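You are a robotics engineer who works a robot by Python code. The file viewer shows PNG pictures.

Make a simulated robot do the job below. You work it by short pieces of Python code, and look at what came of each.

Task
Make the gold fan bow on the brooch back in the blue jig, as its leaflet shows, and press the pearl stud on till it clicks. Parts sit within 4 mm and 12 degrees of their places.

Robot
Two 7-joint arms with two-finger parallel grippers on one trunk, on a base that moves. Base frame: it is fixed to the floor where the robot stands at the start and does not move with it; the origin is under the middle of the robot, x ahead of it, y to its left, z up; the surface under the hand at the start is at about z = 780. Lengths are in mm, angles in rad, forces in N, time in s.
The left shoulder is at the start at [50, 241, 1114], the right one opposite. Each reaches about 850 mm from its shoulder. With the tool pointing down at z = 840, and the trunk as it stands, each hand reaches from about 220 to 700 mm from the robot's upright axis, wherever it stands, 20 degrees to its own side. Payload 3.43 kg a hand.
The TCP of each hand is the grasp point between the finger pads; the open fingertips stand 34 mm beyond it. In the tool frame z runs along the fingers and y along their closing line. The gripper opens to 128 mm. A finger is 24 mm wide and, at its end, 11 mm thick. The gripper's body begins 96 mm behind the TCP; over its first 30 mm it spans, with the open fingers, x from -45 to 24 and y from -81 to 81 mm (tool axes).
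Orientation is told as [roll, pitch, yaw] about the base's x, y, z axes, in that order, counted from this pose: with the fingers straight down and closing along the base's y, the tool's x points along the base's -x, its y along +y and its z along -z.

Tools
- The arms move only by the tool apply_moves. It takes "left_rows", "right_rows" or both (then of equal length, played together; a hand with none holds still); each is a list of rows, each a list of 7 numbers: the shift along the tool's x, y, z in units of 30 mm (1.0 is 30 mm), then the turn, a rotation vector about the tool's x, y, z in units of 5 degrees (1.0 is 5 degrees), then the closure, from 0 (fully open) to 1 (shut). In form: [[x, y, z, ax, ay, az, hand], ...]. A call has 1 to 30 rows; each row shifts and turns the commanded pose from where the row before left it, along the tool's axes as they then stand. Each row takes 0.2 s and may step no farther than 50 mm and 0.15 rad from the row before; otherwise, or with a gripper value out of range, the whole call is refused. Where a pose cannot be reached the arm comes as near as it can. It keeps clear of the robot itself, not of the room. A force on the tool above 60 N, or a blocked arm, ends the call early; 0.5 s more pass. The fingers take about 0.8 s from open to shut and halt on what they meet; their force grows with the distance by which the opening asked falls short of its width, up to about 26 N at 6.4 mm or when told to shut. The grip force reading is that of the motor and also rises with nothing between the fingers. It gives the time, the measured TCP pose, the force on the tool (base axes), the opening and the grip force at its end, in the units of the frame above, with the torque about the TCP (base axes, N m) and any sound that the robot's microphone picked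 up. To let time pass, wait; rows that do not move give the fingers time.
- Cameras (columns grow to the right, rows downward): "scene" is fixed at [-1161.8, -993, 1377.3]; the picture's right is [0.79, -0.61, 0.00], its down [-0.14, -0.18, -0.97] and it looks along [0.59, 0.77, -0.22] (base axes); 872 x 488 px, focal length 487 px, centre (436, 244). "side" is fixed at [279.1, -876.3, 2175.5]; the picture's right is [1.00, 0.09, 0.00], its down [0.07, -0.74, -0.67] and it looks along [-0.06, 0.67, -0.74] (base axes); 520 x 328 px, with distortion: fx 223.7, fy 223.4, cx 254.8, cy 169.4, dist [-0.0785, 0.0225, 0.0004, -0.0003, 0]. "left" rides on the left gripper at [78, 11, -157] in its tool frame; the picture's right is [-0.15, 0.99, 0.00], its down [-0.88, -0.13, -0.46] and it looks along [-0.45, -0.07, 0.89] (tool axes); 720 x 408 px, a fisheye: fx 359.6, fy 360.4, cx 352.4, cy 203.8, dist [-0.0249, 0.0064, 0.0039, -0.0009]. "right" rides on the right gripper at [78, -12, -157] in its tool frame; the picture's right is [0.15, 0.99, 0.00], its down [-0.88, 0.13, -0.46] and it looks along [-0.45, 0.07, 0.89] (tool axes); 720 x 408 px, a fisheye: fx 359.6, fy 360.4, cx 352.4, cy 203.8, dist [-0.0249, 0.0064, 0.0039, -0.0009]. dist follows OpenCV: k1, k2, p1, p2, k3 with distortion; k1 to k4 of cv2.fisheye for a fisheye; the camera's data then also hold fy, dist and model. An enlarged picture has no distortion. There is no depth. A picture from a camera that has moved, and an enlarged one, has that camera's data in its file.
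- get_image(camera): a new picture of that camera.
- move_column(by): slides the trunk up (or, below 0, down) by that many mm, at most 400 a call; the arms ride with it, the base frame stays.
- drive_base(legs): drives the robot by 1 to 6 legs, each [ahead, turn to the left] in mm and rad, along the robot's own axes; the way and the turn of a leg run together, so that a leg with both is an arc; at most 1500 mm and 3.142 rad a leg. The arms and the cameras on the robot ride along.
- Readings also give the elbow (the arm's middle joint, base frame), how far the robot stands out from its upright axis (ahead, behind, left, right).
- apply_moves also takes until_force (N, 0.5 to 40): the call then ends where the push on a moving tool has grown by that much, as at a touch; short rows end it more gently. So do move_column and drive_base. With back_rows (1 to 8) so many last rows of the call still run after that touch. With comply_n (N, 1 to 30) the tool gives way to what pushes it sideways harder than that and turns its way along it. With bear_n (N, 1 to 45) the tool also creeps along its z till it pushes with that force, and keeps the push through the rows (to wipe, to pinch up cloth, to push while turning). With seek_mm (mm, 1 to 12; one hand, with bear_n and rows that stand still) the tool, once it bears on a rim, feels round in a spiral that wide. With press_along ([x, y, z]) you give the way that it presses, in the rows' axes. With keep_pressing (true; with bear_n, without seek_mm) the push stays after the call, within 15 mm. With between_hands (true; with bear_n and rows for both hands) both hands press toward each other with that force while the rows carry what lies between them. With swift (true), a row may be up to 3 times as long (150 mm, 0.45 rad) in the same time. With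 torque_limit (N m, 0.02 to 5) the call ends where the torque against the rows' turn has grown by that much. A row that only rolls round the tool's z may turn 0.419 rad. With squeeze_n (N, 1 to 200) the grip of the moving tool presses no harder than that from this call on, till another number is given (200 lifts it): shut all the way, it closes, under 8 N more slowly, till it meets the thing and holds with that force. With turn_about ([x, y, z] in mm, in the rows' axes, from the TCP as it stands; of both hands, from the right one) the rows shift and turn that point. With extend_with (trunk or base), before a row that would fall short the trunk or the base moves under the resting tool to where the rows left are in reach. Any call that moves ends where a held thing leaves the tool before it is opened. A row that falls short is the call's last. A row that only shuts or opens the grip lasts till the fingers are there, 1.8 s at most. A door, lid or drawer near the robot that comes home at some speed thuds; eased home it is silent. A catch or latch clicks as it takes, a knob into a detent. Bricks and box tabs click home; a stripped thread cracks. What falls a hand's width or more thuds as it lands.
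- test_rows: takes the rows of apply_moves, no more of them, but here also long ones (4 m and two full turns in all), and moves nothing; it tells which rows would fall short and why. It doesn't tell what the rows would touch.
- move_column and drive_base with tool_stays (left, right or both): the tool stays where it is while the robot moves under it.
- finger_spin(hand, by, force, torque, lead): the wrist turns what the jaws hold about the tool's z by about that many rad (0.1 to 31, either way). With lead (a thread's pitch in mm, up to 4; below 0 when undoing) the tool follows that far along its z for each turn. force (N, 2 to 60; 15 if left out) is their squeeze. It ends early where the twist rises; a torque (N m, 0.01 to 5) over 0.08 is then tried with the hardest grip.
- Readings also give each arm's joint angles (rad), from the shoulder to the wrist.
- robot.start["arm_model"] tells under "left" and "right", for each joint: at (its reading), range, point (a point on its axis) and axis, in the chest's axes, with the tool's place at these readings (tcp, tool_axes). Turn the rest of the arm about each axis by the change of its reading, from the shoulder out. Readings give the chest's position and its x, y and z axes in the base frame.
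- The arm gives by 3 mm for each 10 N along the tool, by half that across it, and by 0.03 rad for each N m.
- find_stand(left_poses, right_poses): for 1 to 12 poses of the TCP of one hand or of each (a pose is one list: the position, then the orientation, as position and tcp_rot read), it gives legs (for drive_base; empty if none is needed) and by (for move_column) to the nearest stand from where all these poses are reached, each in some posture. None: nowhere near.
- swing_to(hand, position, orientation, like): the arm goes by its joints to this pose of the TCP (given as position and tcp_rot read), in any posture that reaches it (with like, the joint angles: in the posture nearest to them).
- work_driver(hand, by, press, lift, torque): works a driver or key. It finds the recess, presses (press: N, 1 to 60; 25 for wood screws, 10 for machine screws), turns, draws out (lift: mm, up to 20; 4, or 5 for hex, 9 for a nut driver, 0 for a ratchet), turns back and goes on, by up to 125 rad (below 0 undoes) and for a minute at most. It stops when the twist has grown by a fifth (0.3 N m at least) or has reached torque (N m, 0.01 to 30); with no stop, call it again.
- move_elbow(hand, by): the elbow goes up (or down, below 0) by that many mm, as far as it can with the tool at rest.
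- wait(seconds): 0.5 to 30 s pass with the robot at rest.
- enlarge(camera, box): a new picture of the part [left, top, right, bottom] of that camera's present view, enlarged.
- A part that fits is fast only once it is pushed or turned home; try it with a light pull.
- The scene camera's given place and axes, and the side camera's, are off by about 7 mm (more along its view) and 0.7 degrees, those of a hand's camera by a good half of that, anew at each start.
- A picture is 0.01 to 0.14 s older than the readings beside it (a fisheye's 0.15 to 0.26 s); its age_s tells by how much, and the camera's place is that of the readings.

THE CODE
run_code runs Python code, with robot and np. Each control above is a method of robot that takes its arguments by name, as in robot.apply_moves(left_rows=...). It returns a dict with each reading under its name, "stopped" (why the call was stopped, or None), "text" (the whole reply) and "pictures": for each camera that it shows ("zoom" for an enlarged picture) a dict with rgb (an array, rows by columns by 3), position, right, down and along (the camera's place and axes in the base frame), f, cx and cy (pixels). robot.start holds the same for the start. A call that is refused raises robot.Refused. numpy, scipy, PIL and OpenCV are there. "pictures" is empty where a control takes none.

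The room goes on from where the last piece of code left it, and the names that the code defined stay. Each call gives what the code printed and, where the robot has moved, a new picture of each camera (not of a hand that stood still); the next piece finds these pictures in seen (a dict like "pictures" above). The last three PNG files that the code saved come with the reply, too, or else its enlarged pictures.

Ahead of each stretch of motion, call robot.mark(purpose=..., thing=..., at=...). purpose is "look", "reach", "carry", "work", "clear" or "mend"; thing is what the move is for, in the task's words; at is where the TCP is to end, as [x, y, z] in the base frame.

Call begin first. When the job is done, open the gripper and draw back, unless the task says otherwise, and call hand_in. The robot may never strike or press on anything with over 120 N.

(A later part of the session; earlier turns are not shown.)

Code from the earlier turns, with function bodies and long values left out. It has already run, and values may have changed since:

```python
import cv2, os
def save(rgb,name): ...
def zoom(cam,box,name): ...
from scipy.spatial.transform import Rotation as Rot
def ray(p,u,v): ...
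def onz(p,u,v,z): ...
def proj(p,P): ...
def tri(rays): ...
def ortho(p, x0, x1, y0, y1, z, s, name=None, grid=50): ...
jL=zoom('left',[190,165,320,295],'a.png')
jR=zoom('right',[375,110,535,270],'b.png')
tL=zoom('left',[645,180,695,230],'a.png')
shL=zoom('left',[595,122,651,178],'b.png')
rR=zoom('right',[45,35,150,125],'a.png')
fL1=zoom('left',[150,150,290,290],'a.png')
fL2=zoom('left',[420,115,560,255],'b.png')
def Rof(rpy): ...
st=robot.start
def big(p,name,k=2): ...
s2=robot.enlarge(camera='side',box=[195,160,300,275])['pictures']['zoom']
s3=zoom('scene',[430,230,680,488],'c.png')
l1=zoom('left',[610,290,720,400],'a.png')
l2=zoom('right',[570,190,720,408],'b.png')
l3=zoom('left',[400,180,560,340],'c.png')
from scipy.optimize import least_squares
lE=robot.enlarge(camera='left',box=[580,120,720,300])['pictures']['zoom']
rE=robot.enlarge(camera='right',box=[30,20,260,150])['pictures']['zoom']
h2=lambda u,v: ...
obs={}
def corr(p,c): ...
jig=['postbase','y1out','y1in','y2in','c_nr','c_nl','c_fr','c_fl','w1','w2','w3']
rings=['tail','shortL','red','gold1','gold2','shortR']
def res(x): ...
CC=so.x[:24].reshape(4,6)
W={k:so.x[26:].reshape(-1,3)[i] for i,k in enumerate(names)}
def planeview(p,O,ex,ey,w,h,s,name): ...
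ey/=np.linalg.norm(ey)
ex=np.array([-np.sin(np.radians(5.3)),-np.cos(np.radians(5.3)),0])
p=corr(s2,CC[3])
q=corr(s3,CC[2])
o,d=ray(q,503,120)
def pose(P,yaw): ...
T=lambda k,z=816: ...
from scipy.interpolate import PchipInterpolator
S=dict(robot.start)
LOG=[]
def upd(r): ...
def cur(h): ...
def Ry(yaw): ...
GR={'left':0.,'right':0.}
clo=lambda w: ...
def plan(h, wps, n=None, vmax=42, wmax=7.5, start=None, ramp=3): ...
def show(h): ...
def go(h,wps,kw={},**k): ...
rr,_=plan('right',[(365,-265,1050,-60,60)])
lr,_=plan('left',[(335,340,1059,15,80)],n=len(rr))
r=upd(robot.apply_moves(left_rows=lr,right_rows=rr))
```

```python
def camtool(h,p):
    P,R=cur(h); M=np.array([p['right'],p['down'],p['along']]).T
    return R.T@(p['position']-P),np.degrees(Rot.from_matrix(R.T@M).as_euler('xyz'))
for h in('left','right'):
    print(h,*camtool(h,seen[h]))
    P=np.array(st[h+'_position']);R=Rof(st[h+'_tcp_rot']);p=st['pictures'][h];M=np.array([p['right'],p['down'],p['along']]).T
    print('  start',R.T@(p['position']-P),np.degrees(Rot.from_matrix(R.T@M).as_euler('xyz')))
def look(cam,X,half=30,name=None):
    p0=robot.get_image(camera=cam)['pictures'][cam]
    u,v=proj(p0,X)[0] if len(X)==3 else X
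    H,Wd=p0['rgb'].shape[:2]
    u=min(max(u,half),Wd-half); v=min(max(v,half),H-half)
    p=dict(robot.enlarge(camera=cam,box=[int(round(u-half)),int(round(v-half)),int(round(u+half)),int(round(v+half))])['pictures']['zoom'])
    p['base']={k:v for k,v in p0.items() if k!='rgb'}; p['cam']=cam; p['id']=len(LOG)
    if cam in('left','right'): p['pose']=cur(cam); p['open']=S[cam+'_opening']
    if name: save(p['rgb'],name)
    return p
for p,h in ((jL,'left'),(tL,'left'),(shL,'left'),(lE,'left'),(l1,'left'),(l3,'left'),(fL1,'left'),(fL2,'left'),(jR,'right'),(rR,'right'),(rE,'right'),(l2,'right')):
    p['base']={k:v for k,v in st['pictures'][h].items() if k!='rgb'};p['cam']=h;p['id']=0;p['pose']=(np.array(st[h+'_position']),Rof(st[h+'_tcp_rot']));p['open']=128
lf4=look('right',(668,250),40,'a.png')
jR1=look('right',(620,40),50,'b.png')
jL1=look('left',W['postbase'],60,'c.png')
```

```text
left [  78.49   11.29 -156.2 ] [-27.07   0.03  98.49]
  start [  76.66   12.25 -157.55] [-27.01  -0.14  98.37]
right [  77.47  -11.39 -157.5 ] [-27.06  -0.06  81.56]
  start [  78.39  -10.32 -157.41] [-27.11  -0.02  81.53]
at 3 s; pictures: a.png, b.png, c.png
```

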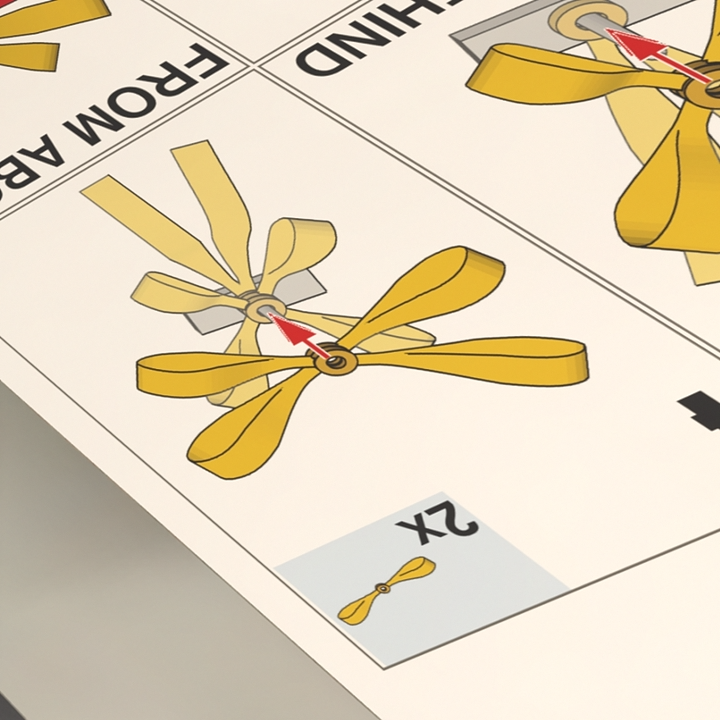

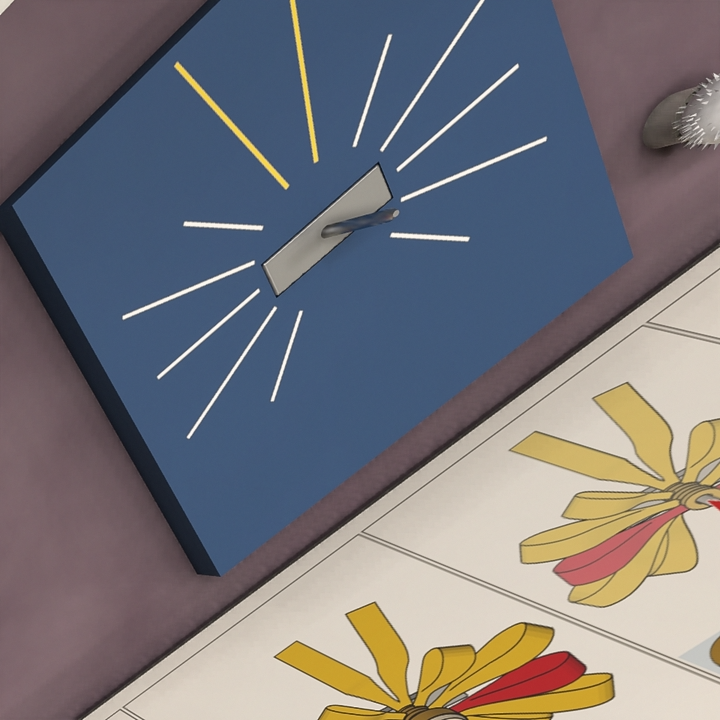

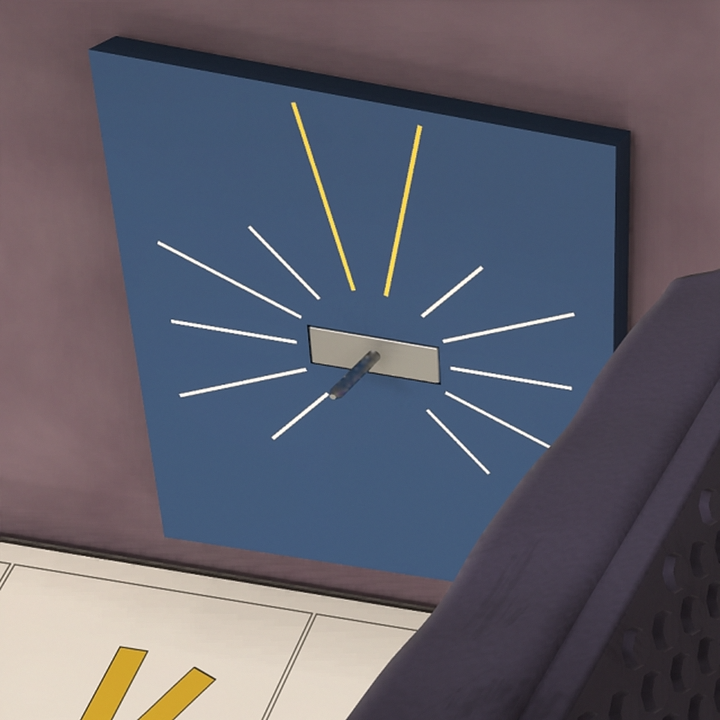

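```python
rR1=look('right',(355,205),85,'a.png')
shL1=look('left',(575,235),60,'b.png')
fL3=look('left',(345,175),110,'c.png')
```

```text
at 3 s; pictures: a.png, b.png, c.png
```

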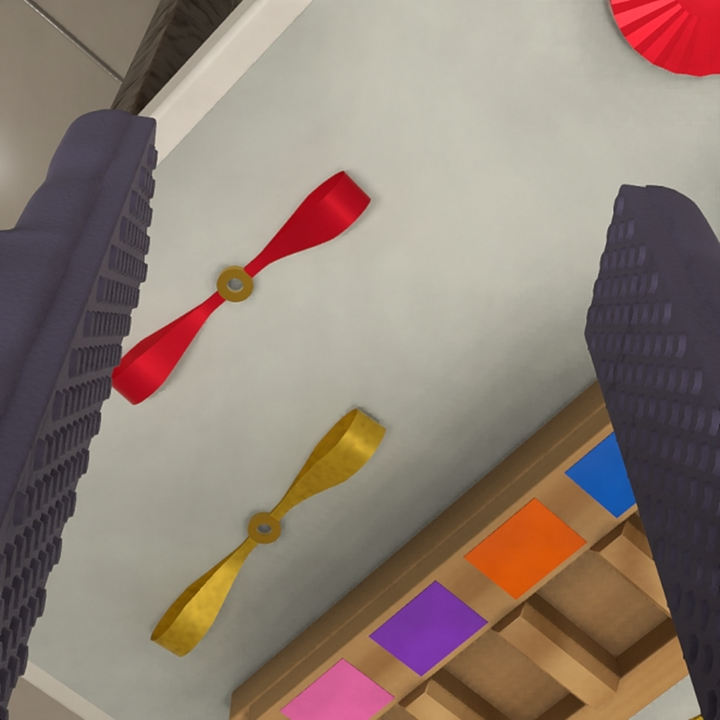

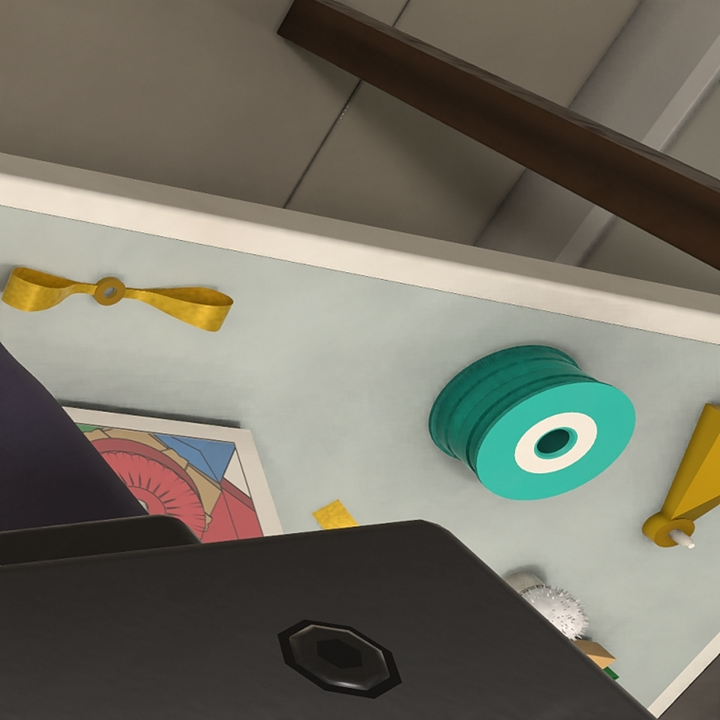

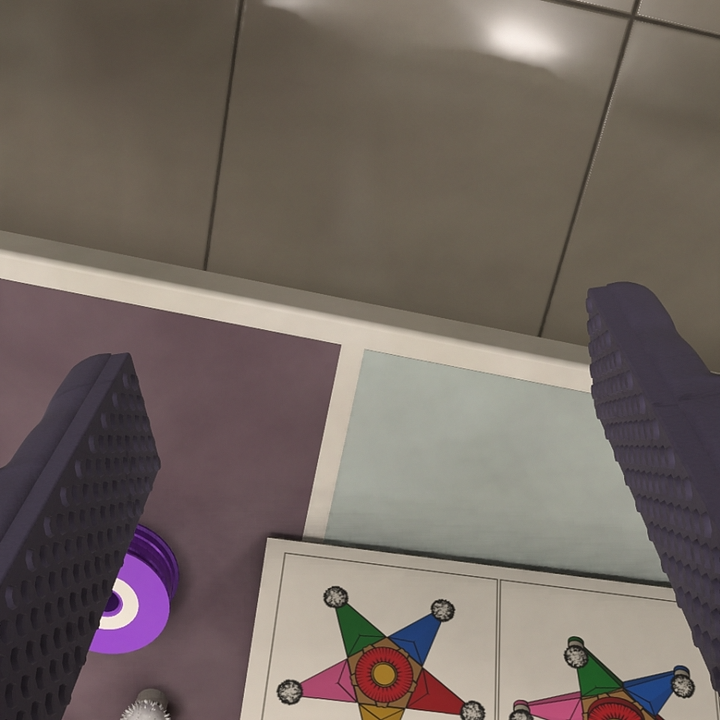

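```python
robot.mark(purpose='reach',thing='gold tails',at=[622,848,816])
r=upd(robot.drive_base(legs=[[30,0.64],[220,0],[30,-0.64]])); print(r['text'])
```

```text
t: 10.6
left_position: [270.8, 606.0, 1058.6]
left_tcp_rot: [-0.004, 0.001, 0.886]
left_ft_force: [0.3, 0.1, -0.9]
left_torque: [-0.04, -0.01, 0.03]
left_opening: 79.0
left_grip_force: 0.0
left_joint angles: [2.059, 1.288, -1.484, 2.049, 1.976, -1.986, 1.115]
left_elbow: [4.7, 646.6, 1168.1]
right_position: [649.8, 131.2, 1049.7]
right_tcp_rot: [0.004, -0.002, -0.417]
right_ft_force: [0.8, -0.2, -0.7]
right_torque: [-0.01, 0.0, -0.02]
right_opening: 59.6
right_grip_force: 0.0
right_joint angles: [1.988, 1.054, -1.471, 2.019, -1.173, 1.885, -1.058]
right_elbow: [660.3, -150.6, 1185.4]
trunk travel left (down, up): [-286.0, 115.0]
robot x, y, heading: [200.7, 136.1, 0.621]
stands out: [433.0, 280.0, 597.0, 564.0]
chest position: [199.3, 133.4, 1114.4]
chest axes: [[0.8111, 0.5849, 0.0], [-0.5849, 0.8111, 0.0], [0.0, 0.0, 1.0]]
stops so far: 1
stopped in leg 2: the robot was blocked (the scanner: something stands in the base's way); the commanded pose is now the measured one
at 11 s; pictures: scene, right, left, side
```

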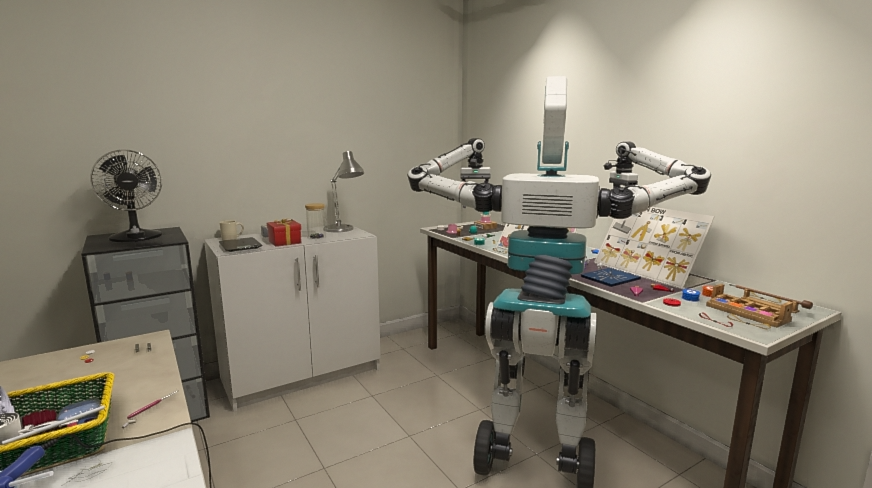

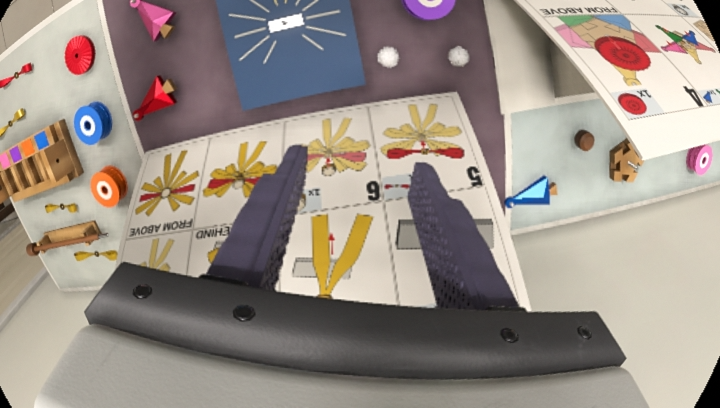

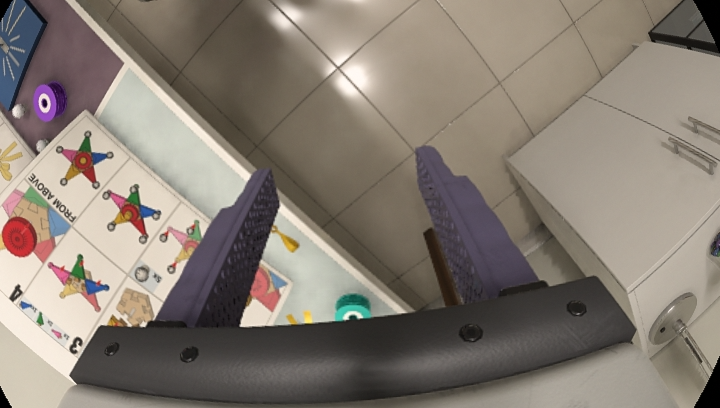

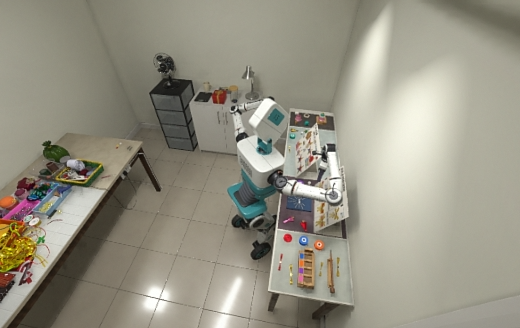

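```python
print(*camtool('right',seen['right']),*camtool('left',seen['left']))
stR2=look('right',(690,150),30,'a.png')
jR2=look('right',(290,55),55,'b.png')
rR2=look('right',(80,228),45,'c.png')
```

```text
[  78.68  -10.41 -157.4 ] [-27.03  -0.09  81.66] [  76.02   11.01 -156.57] [-27.2   -0.01  98.36]
at 11 s; pictures: a.png, b.png, c.png
```

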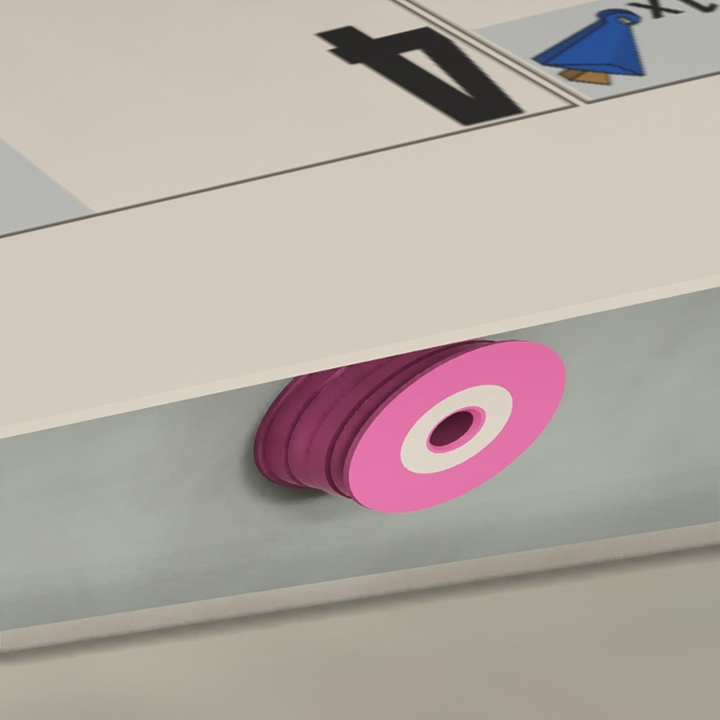

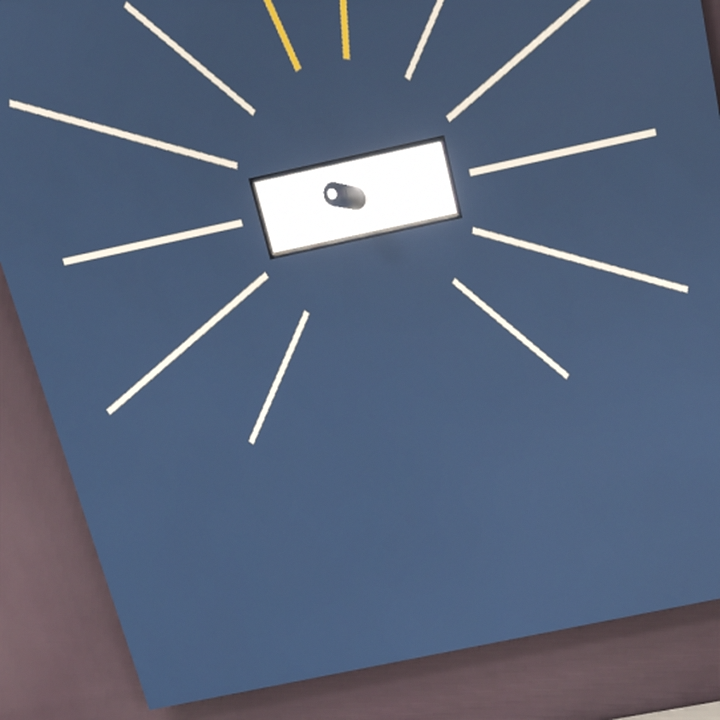

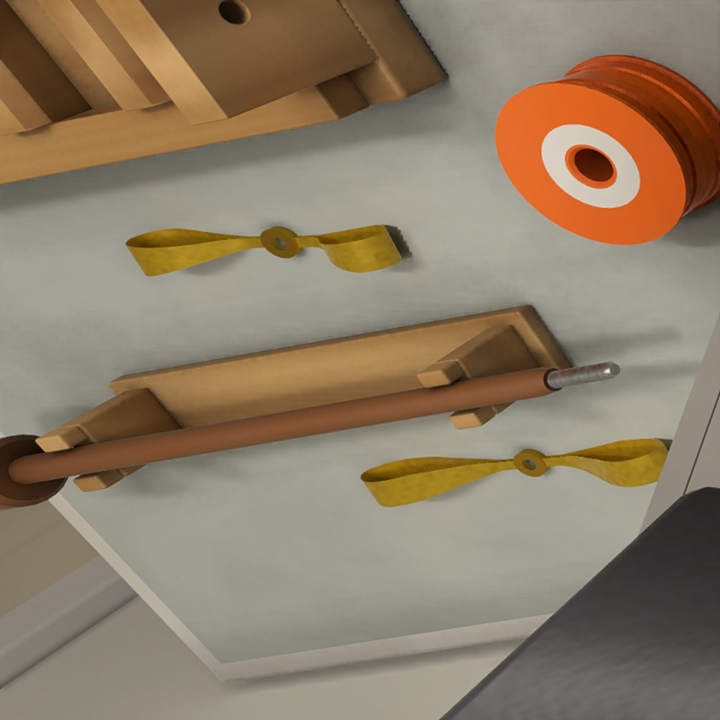

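```python
lf2=look('right',(365,200),100,'a.png')
r=upd(robot.drive_base(legs=[[30,-0.67]])); print(r['text'])
```

```text
t: 13.0
left_position: [573.3, 472.5, 1058.6]
left_tcp_rot: [-0.004, 0.001, 0.232]
left_ft_force: [-0.2, -1.1, 0.2]
left_torque: [0.01, -0.01, 0.0]
left_opening: 79.0
left_grip_force: 0.0
left_joint angles: [2.058, 1.286, -1.482, 2.049, 1.976, -1.986, 1.117]
left_elbow: [387.3, 669.9, 1165.9]
right_position: [584.1, -133.8, 1049.6]
right_tcp_rot: [0.004, -0.002, -1.072]
right_ft_force: [-0.4, -1.2, 0.0]
right_torque: [0.01, -0.02, 0.0]
right_opening: 59.6
right_grip_force: 0.0
right_joint angles: [1.986, 1.054, -1.47, 2.019, -1.173, 1.885, -1.059]
right_elbow: [417.2, -363.9, 1182.4]
trunk travel left (down, up): [-286.0, 115.0]
robot x, y, heading: [225.1, 142.4, -0.026]
stands out: [433.0, 280.0, 596.0, 564.0]
chest position: [227.1, 143.2, 1113.8]
chest axes: [[0.9996, -0.0295, 0.0], [0.0295, 0.9996, 0.0002], [0.0, -0.0002, 1.0]]
stops so far: 1
at 13 s; pictures: scene, right, left, side, a.png
```

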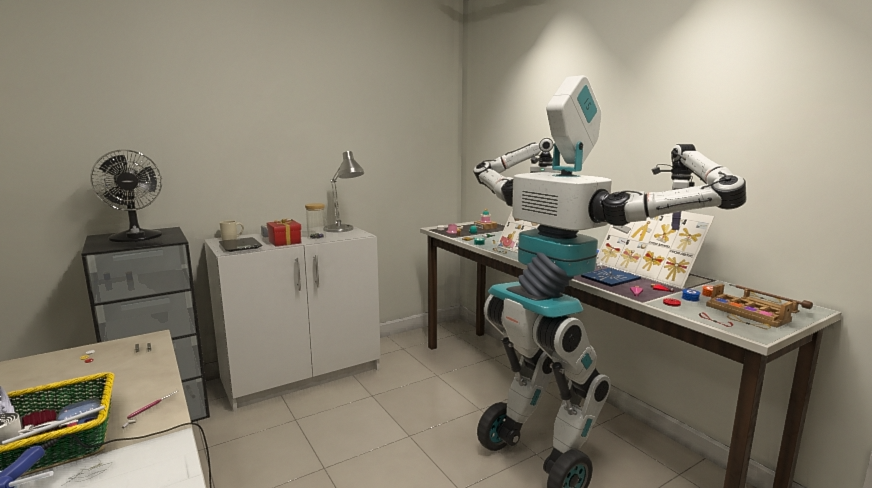

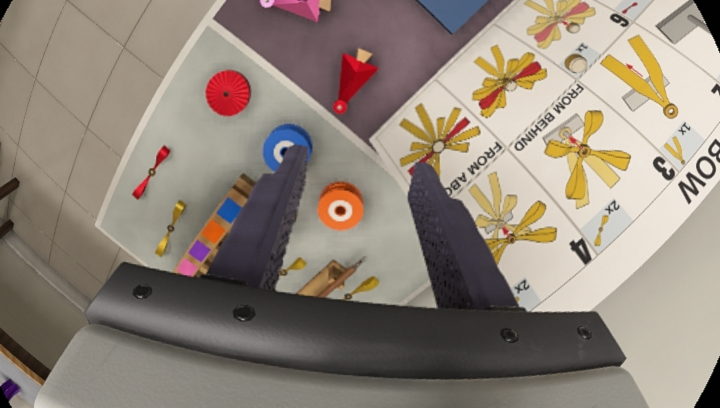

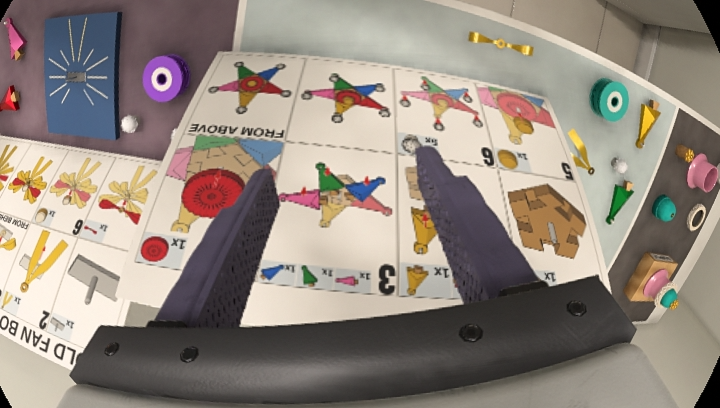

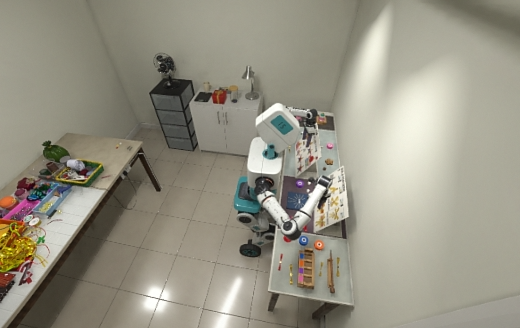

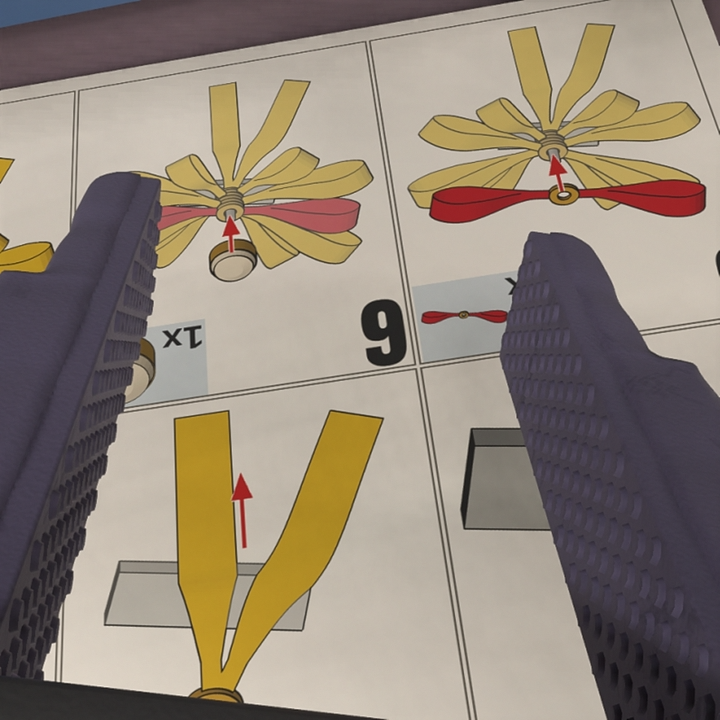

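```python
print(*camtool('right',seen['right']),*camtool('left',seen['left']))
tL3=look('left',(592,135),55,'a.png')
shL3=look('left',(501,45),40,'b.png')
jL3=look('left',(82,72),62,'c.png')
```

```text
[  76.27  -11.4  -156.5 ] [-27.01  -0.11  81.66] [  79.28   11.08 -156.47] [-27.28   0.04  98.48]
at 13 s; pictures: a.png, b.png, c.png
```

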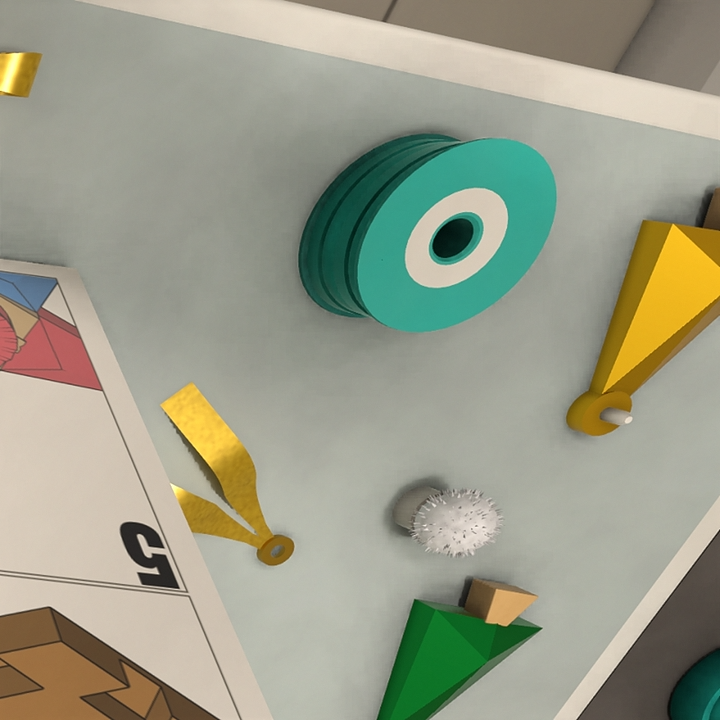

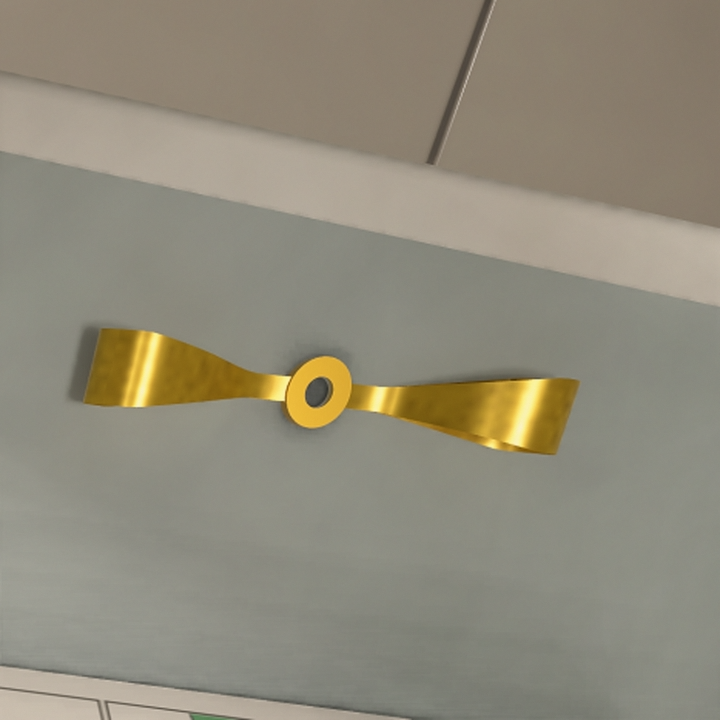

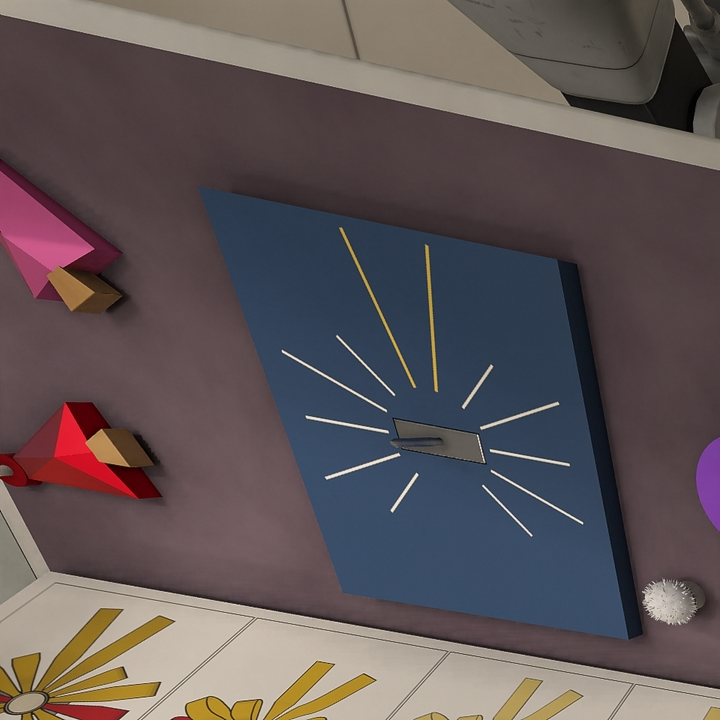

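```python
lf3=look('right',(590,175),70,'a.png')
rR3=look('right',(170,195),65,'b.png')
gR3=look('right',(330,260),60,'c.png')
```

```text
at 13 s; pictures: a.png, b.png, c.png
```

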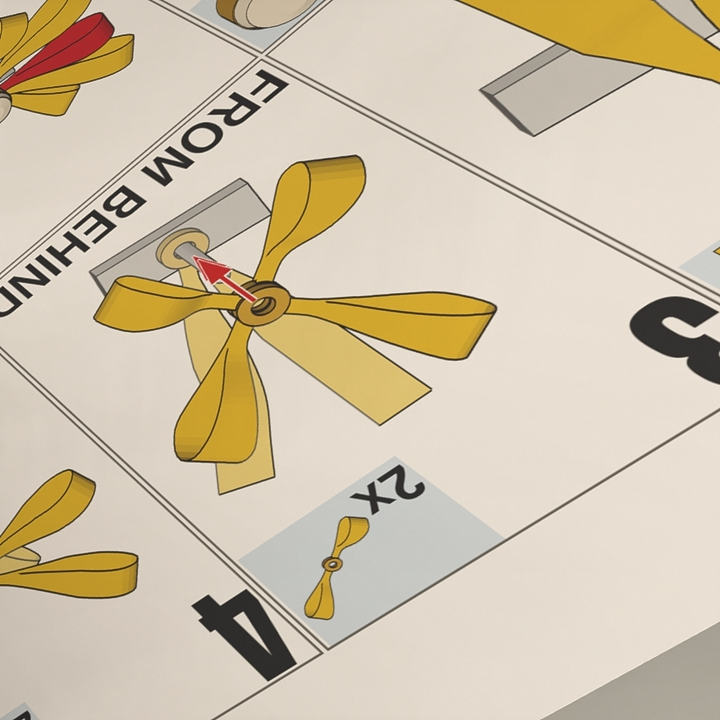

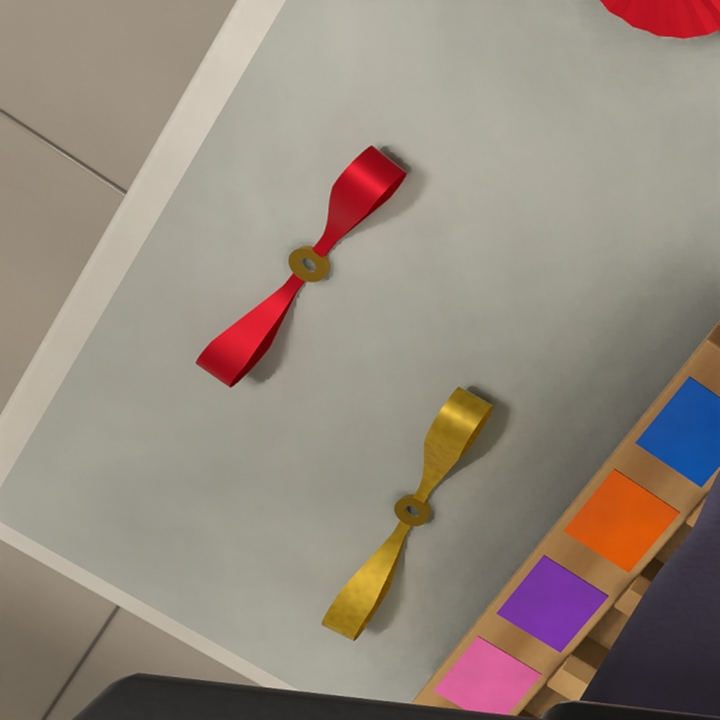

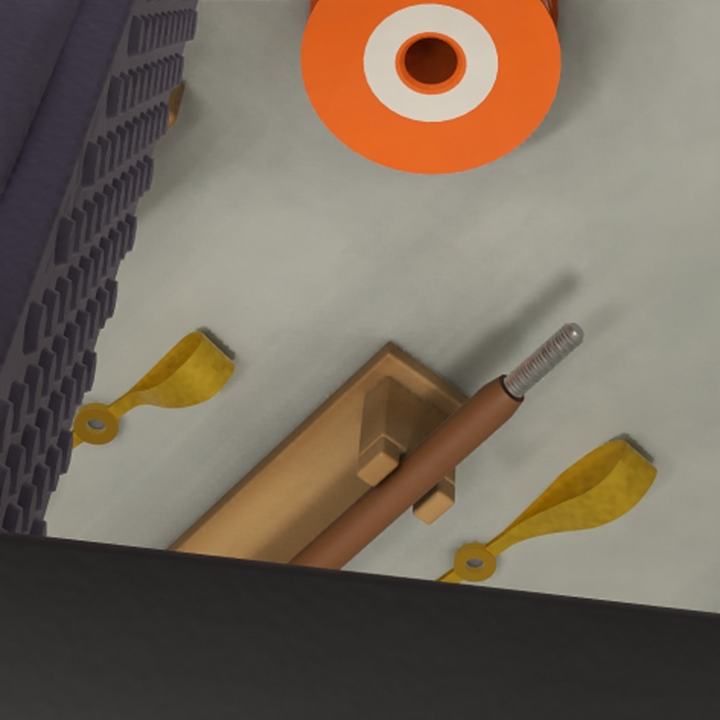

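```python
NOM={'left':(np.array([78,11.3,-157.]),Rot.from_euler('xyz',[-27.08,0,98.43],degrees=True).as_matrix()),
     'right':(np.array([78,-11.5,-157.]),Rot.from_euler('xyz',[-27.08,0,81.57],degrees=True).as_matrix())}
Mof=lambda p: np.array([p['right'],p['down'],p['along']]).T
OB=[]  # (name,pic,uv)
for k in obs:
    for c,p,uv in obs[k]:
        if c in 'LR' and k not in('lf_tl','tab_nr','disc','lf_br'): OB.append((k,p,uv))
def add(p,**kw):
    for k,uv in kw.items(): OB.append((k,p,uv))
add(jR1,postbase=(327,231),posttip=(396,213),y1in=(316,162),y2in=(288,188),c_nr=(13,206),c_fr=(219,576),c_fl=(633,256),w1=(188.5,438),w2=(272.5,401),w3=(469,239))
add(jL1,postbase=(374,355),posttip=(333,397),y1out=(419.5,125.5),y1in=(386.5,296),y2in=(353.5,290.5),c_nr=(90,49),c_nl=(615,145),c_fr=(165,537),w1=(180,395.5),w2=(273,438.5),w3=(489,473.5))
add(jR2,postbase=(355,197),posttip=(331.5,193.5),y1in=(346.5,59),y2in=(298,70),c_fr=(149,709),w1=(108,412),w2=(251.5,443),w3=(568,377))
add(jL3,postbase=(438,441),posttip=(394,443),y1out=(427,245),y1in=(436.5,391.5),y2in=(415,387),c_nr=(200,187),c_nl=(556,259),c_fr=(343,592),c_fl=(628,640),w1=(326,478.5),w2=(391.5,512),w3=(532,536))
add(rR1,red=(235,284),gold1=(264,528.5)); add(rR3,red=(309,264.5),gold1=(412,511)); add(rR2,shortR=(278.5,242.5),gold2=(528,463),rodtip=(613,369)); add(gR3,shortR=(96,425),gold2=(474,563),rodtip=(575,331))
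add(shL1,shortL=(110,292),teal=(555,442),lf_bl=(250,429)); add(shL3,shortL=(319,392)); add(tL3,tail=(278,550),teal=(457,237),lf_bl=(77,267))
FO=[(fL1,(455,153),12,-1),(fL1,(503,310),-12,-1),(fL2,(179,189),12,1),(fL2,(177,355),-12,1),(fL3,(129,353),12,-1),(fL3,(159,466),-12,-1),(fL3,(588,288),12,1),
    (jR,(396,291),12,1),(jR,(349,432),-12,1),(rE,(699,545),12,-1),(rE,(701,617),-12,-1),(rR1,(155,119),12,-1),(rR1,(621,184),12,1),(rR1,(585,333),-12,1)]
rv=lambda v: Rot.from_rotvec(v).as_matrix()
MT={h:NOM[h] for h in NOM}; TP={}
def campose(p):
    t,M=NOM[p['cam']]; R=Rot.from_matrix(Mof(p['base'])@M.T).as_matrix(); return np.array(p['base']['position'])-R@t,R
def avgpose(p,w=0.5):
    P1,R1=p['pose'];P2,R2=campose(p); return P1+(P2-P1)*w, R1@rv(w*Rot.from_matrix(R1.T@R2).as_rotvec())
def place(p,pose=None,mt=None):
    P,R=pose if pose is not None else TP.get((p['cam'],p['id'])) or avgpose(p)
    t,M=mt or MT[p['cam']]; A=R@M@Mof(p['base']).T@Mof(p); q=dict(p)
    q['position']=P+R@t; q['right'],q['down'],q['along']=A.T; return q
TOOL=(np.zeros(3),np.eye(3))
def BA(sr=(0.8,0.1),sc=(0.8,0.1),extra=None,verbose=True):
    nm=sorted({o[0] for o in OB}); sn={}
    for _,p,_ in OB: sn[(p['cam'],p['id'])]=p
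    sk=list(sn); cp={k:campose(sn[k]) for k in sk}
    def un(x):
        mt={h:(NOM[h][0]+x[6*i:6*i+3],rv(x[6*i+3:6*i+6])@NOM[h][1]) for i,h in enumerate(('left','right'))}
        tp={k:(sn[k]['pose'][0]+x[15+6*i:18+6*i],rv(x[18+6*i:21+6*i])@sn[k]['pose'][1]) for i,k in enumerate(sk)}
        return mt,tp,dict(zip(nm,x[15+6*len(sk):].reshape(-1,3)))
    def res(x):
        mt,tp,X=un(x); r=[]
        for k,p,uv in OB: r+=list((proj(place(p,tp[(p['cam'],p['id'])],mt[p['cam']]),X[k])[0]-uv)/(1.0 if k in jig+rings+['posttip'] else 2))
        for p,uv,xx,s in FO: r+=list((proj(place(p,TOOL,mt[p['cam']]),[xx,s*(p['open']/2+x[14]),34])[0]-uv)/(0.3*p['f']/210))
        for k in nm:
            if k in jig: r.append((X[k][2]-x[12])/0.15)
            if k in rings: r.append((X[k][2]-x[13]-3)/0.2)
        for i,k in enumerate(sk):
            r+=list(x[15+6*i:18+6*i]/sr[0])+list(np.degrees(x[18+6*i:21+6*i])/sr[1])
            t=NOM[k[0]][0]
            r+=list((tp[k][0]-cp[k][0])/sc[0])+list(np.degrees(Rot.from_matrix(tp[k][1]@cp[k][1].T).as_rotvec())/sc[1])
        for i in(0,1): r+=list(x[6*i:6*i+3]/3)+list(np.degrees(x[6*i+3:6*i+6])/0.3)
        r.append((x[14]-0.5)/0.5)
        if extra: r+=extra(x,mt,tp,X)
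        return np.array(r)
    so=least_squares(res,np.r_[np.zeros(12),794,781,0.5,np.zeros(6*len(sk)),np.ravel([W[k] for k in nm])],loss='soft_l1',x_scale='jac',max_nfev=25)
    mt,tp,X=un(so.x)
    if verbose:
        print('cost',so.cost,'n',len(so.fun)-len(so.x),'L',so.x[:3],np.degrees(so.x[3:6]),'R',so.x[6:9],np.degrees(so.x[9:12]),'zj,zt,d',so.x[12:15])
        for k in sk: print(k,'read-true',sn[k]['pose'][0]-tp[k][0],np.degrees(Rot.from_matrix(sn[k]['pose'][1]@tp[k][1].T).as_rotvec()),'cam-true',cp[k][0]-tp[k][0],np.degrees(Rot.from_matrix(cp[k][1]@tp[k][1].T).as_rotvec()))
    return mt,tp,X,so
mt,tp,X,so=BA()
for k in rings+['postbase','posttip']: print(k,X[k])
print(so.fun[:2*len(OB)].std(),so.fun[2*len(OB):2*len(OB)+2*len(FO)])
```

```text
cost 88.40960486456265 n 206 L [-0.33  2.58  3.51] [-0.44  0.   -0.09] R [-0.5  -2.51 -0.66] [ 0.18 -0.04  0.1 ] zj,zt,d [794.03 781.06   2.51]
('left', 0) read-true [-0.03 -0.67  0.86] [ 0.04 -0.04 -0.07] cam-true [1.06 0.01 1.32] [-0.09  0.05 -0.01]
('right', 0) read-true [-0.25 -0.59  0.23] [-0.09  0.06 -0.05] cam-true [-0.56  0.6   0.68] [-0.11  0.02 -0.01]
('right', 1) read-true [0.54 0.53 0.2 ] [ 0.07 -0.06 -0.01] cam-true [0.75 0.07 0.68] [ 0.05 -0.   -0.  ]
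('left', 1) read-true [ 0.31 -0.16  0.45] [-0.06 -0.04 -0.02] cam-true [-0.19 -0.31 -0.36] [-0.03 -0.02 -0.07]
('right', 2) read-true [0.57 0.37 0.05] [ 0.04 -0.07  0.09] cam-true [0.15 1.31 0.38] [-0.03  0.01  0.  ]
('left', 3) read-true [ 0.22 -0.98  0.85] [-0.11  0.02 -0.03] cam-true [-0.43 -1.4   0.6 ] [-0.05 -0.18 -0.09]
('right', 3) read-true [ 1.52  0.7  -0.12] [ 0.04 -0.23  0.1 ] cam-true [ 1.98 -0.88 -0.71] [ 0.03 -0.1   0.01]
tail [625.03 849.15 784.04]
shortL [477.15 652.72 784.12]
red [ 402.97 -379.37  784.06]
gold1 [ 466.23 -447.91  784.06]
gold2 [ 755.43 -382.37  784.05]
shortR [ 649.42 -403.9   784.04]
postbase [537.88  81.1  794.13]
posttip [538.18  81.12 818.47]
0.57575070472915 [-2.53  0.53 -0.65  0.46 -0.15  0.22  1.2   1.07  2.3  -0.32  2.78 -0.24 -2.88  0.3  -0.34  0.59 -0.24  1.95 -5.24  0.78 -8.11 -8.2  -2.15  0.27
 -3.12  0.43 -3.7   2.32]
at 13 s; pictures: none, as the robot has not moved
```

```python
FO=[f for f in FO if f[1]!=(701,617)]
mt,tp,X,so=BA(verbose=False); MT.update(mt);TP.update(tp);W.update(X); print(so.x[:15],so.fun[2*len(OB):2*len(OB)+2*len(FO)])
a=tri([ray(place(tL),195,283),ray(place(tL3),160,404),ray(place(shL1),312,513)]);b=tri([ray(place(tL),243,246),ray(place(tL3),191,383),ray(place(shL1),337,499)])
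e=(a[0]+b[0])/2-W['tail'];print(a,b,np.linalg.norm(e),np.degrees(np.arctan2(e[1],e[0])))
print('hump',tri([ray(place(tL),360,338),ray(place(tL3),257,470)]))
c=W['tail'];ortho(place(tL3),c[0]-90,c[0]+50,c[1]-90,c[1]+70,784,5,'a.png',10)
c=W['shortL'];ortho(place(shL3),c[0]-20,c[0]+20,c[1]-50,c[1]+50,784,10,'b.png',5);print(W['tail'],W['shortL'])
```

```text
[ -0.33   2.61   3.47  -0.01   0.    -0.    -0.55  -2.43  -0.68   0.    -0.     0.   794.03 781.07   2.63] [-3.04  0.54 -1.14  0.46  0.12  0.14  1.46  0.98  1.77 -0.3   2.27 -0.23 -2.59  0.22 -0.2   0.4  -0.11  1.78 -5.99  0.42 -2.88 -0.08 -2.98  0.23
 -3.57  2.13]
(array([575.72, 783.55, 782.3 ]), [0.08, 0.12, 0.17]) (array([567.5 , 792.02, 781.55]), [0.36, 0.16, 0.21]) 81.368991613228 -131.0201649953034
hump (array([595.31, 825.47, 786.55]), [0.03, 0.03])
[625.   849.16 784.06] [477.14 652.74 784.13]
at 13 s; pictures: a.png, b.png
```

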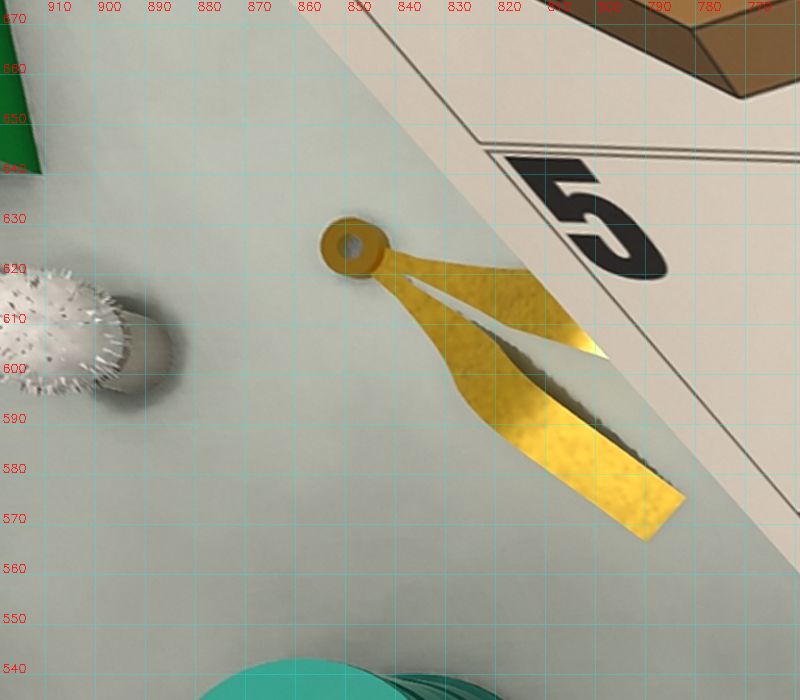

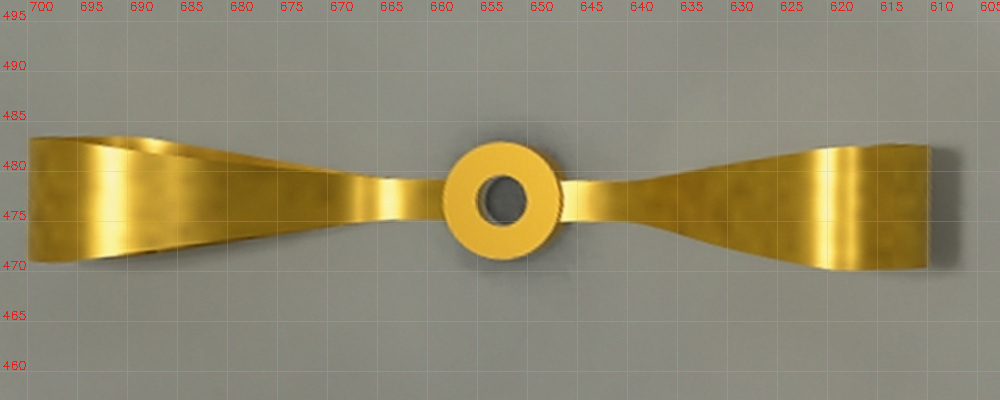

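```python
def boxpts(x,y,z,n=5): return np.array(np.meshgrid(np.linspace(*x,n),np.linspace(*y,2*n),np.linspace(*z,n))).reshape(3,-1).T
LEAF=[(np.array([518,312,786.]),np.array([533,734,786.]),np.array([669,307,1047.])),(np.array([625,-164,786.]),np.array([664,255,786.]),np.array([776,-178,1047.]))]
def leafdist(P):
    out=[]
    for a,b,c in LEAF:
        u=b-a;v=c-a;s=np.clip((P-a)@u/(u@u),0,1);t=np.clip((P-a)@v/(v@v),0,1)
        out.append(np.linalg.norm(P-a-np.outer(s,u)-np.outer(t,v),axis=1).min())
    return min(out)
def clear(h,Q,load=(0,0)):
    o=[]
    for q in Q:
        w=128*(1-q[4])/2+22
        G=np.vstack([boxpts((-12,12),(-w,w),(-96,34)),boxpts((-45,24),(-81,81),(-160,-96)),boxpts((55,115),(-38,38),(-200,-145)),boxpts((-42,42),(-42,42),(-280,-160)),boxpts(load,(-22,22),(15,34))])
        o.append(leafdist(q[:3]+G@Rof([q[5],q[6],np.radians(q[3])]).T))
    return np.round(o)
wp=[(570,700,1025,38,50),(617,838,945,58,26),(625,849,848,61,22)]
rows,Q=plan('left',wp);print(len(rows),clear('left',Q))
print(robot.test_rows(left_rows=rows+[[0,0,1.15,0,0,0,rows[-1][6]]])['text'])
```

```text
14 [52. 52. 50. 46. 42. 38. 32. 19. 30. 40. 50. 57. 46. 39.]
left hand would fall short: row 5, 6 (row 5: joint 1, 6 at its end (1 is at the shoulder); short by 41.0 mm and 0.07 rad; another posture of the arm reaches the last pose; with extend_with the robot looks for a place from which the rows are in reach)
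at 13 s; pictures: scene, side
```

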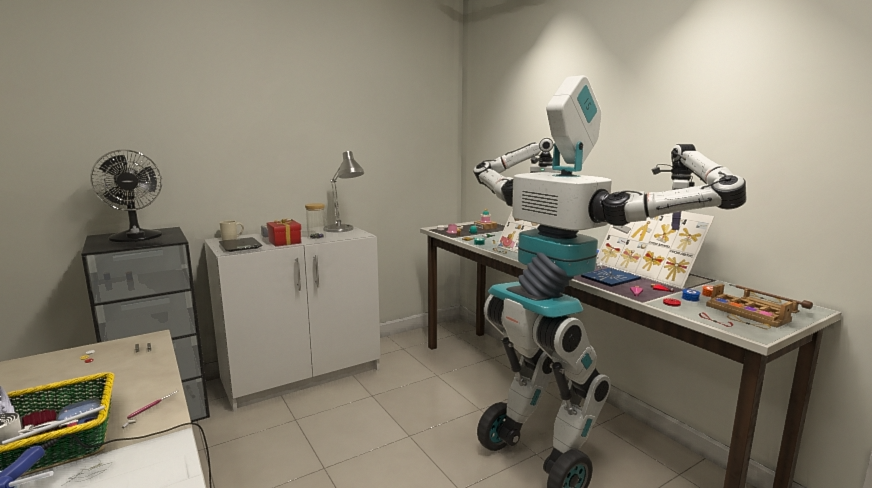

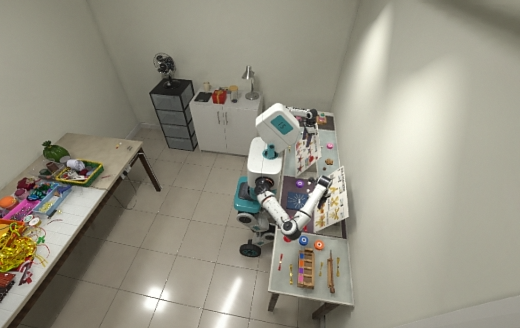

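```python
for wp in ([(545,600,990,28,60),(560,740,940,42,40),(612,838,900,57,26),(625,849,848,61,22)],
           [(550,560,985,25,60),(555,740,940,42,40),(612,838,900,57,26),(625,849,848,61,22)],
           [(562,560,1005,25,60),(568,740,975,42,40),(615,840,910,57,26),(625,849,848,61,22)]):
    rows,Q=plan('left',wp);print(len(rows),clear('left',Q))
    print(robot.test_rows(left_rows=rows+[[0,0,1.15,0,0,0,rows[-1][6]]])['text'])
AM=robot.start['arm_model']
def fk(h,q,chest=None):
    m=AM[h];R=np.eye(3);t=np.zeros(3);pts=[]
    for i in range(7):
        p=np.array(m['point'][i]);pts.append(R@p+t);Ri=rv(np.array(m['axis'][i])*(q[i]-m['at'][i]));t=t+R@(p-Ri@p);R=R@Ri
    C,A=chest or (np.array(S['chest position']),np.array(S['chest axes']).T)
    return C+A@(R@np.array(m['tcp'])+t),A@R@np.array(m['tool_axes']).T,C+np.array(pts)@A.T
print(fk('left',S['left_joint angles'])[0],S['left_position'],fk('right',S['right_joint angles'])[0],S['right_position'])
```

```text
14 [52. 51. 49. 44. 37. 29. 20. 10.  2. 24. 27. 51. 48. 39.]
every row is in reach
14 [50. 46. 40. 32. 26. 21. 17. 12.  5. 25. 28. 51. 48. 39.]
every row is in reach
14 [50. 44. 36. 30. 27. 24. 21. 16. 16. 33. 37. 54. 47. 39.]
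every row is in reach
[ 571.68  472.91 1058.24] [573.3, 472.5, 1058.6] [ 584.08 -133.69 1049.14] [584.1, -133.8, 1049.6]
at 13 s; pictures: scene, side
```

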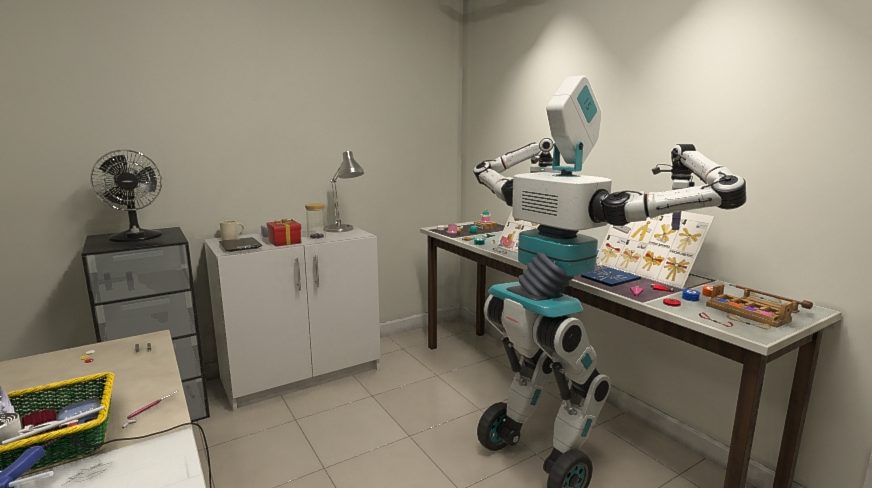

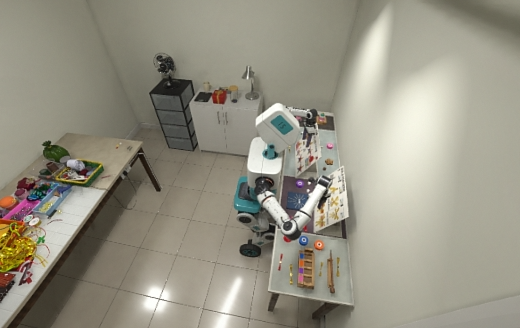

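```python
wp=[(545,570,1000,25,60),(532,750,965,42,40),(580,842,925,56,26),(625,849,848,61,22)]
rows,Q=plan('left',wp);c=clear('left',Q);print(len(rows),c)
t=robot.test_rows(left_rows=rows+[[0,0,1.15,0,0,0,rows[-1][6]]])['text'];print(t)
if c.min()>=33 and t.startswith('every'):
    robot.mark(purpose='reach',thing='gold tails',at=[625,849,816])
    go('left',wp)
    tL4=look('left',W['tail'],50,'a.png')
```

```text
15 [51. 50. 47. 45. 44. 44. 44. 43. 40. 48. 63. 53. 57. 50. 39.]
every row is in reach
left pos [625.0, 848.7, 849.0] rpy [ 0.29  0.   60.96] F [-0.8, -0.1, -0.2] open 22.0 grip 0.0 elbow [379.4, 677.1, 1112.1] q [ 90.  78. -98.  45.  95. -85.  30.] chest [227.1, 143.4, 1113.9] stopped None
at 16 s; pictures: scene, left, side, a.png
```

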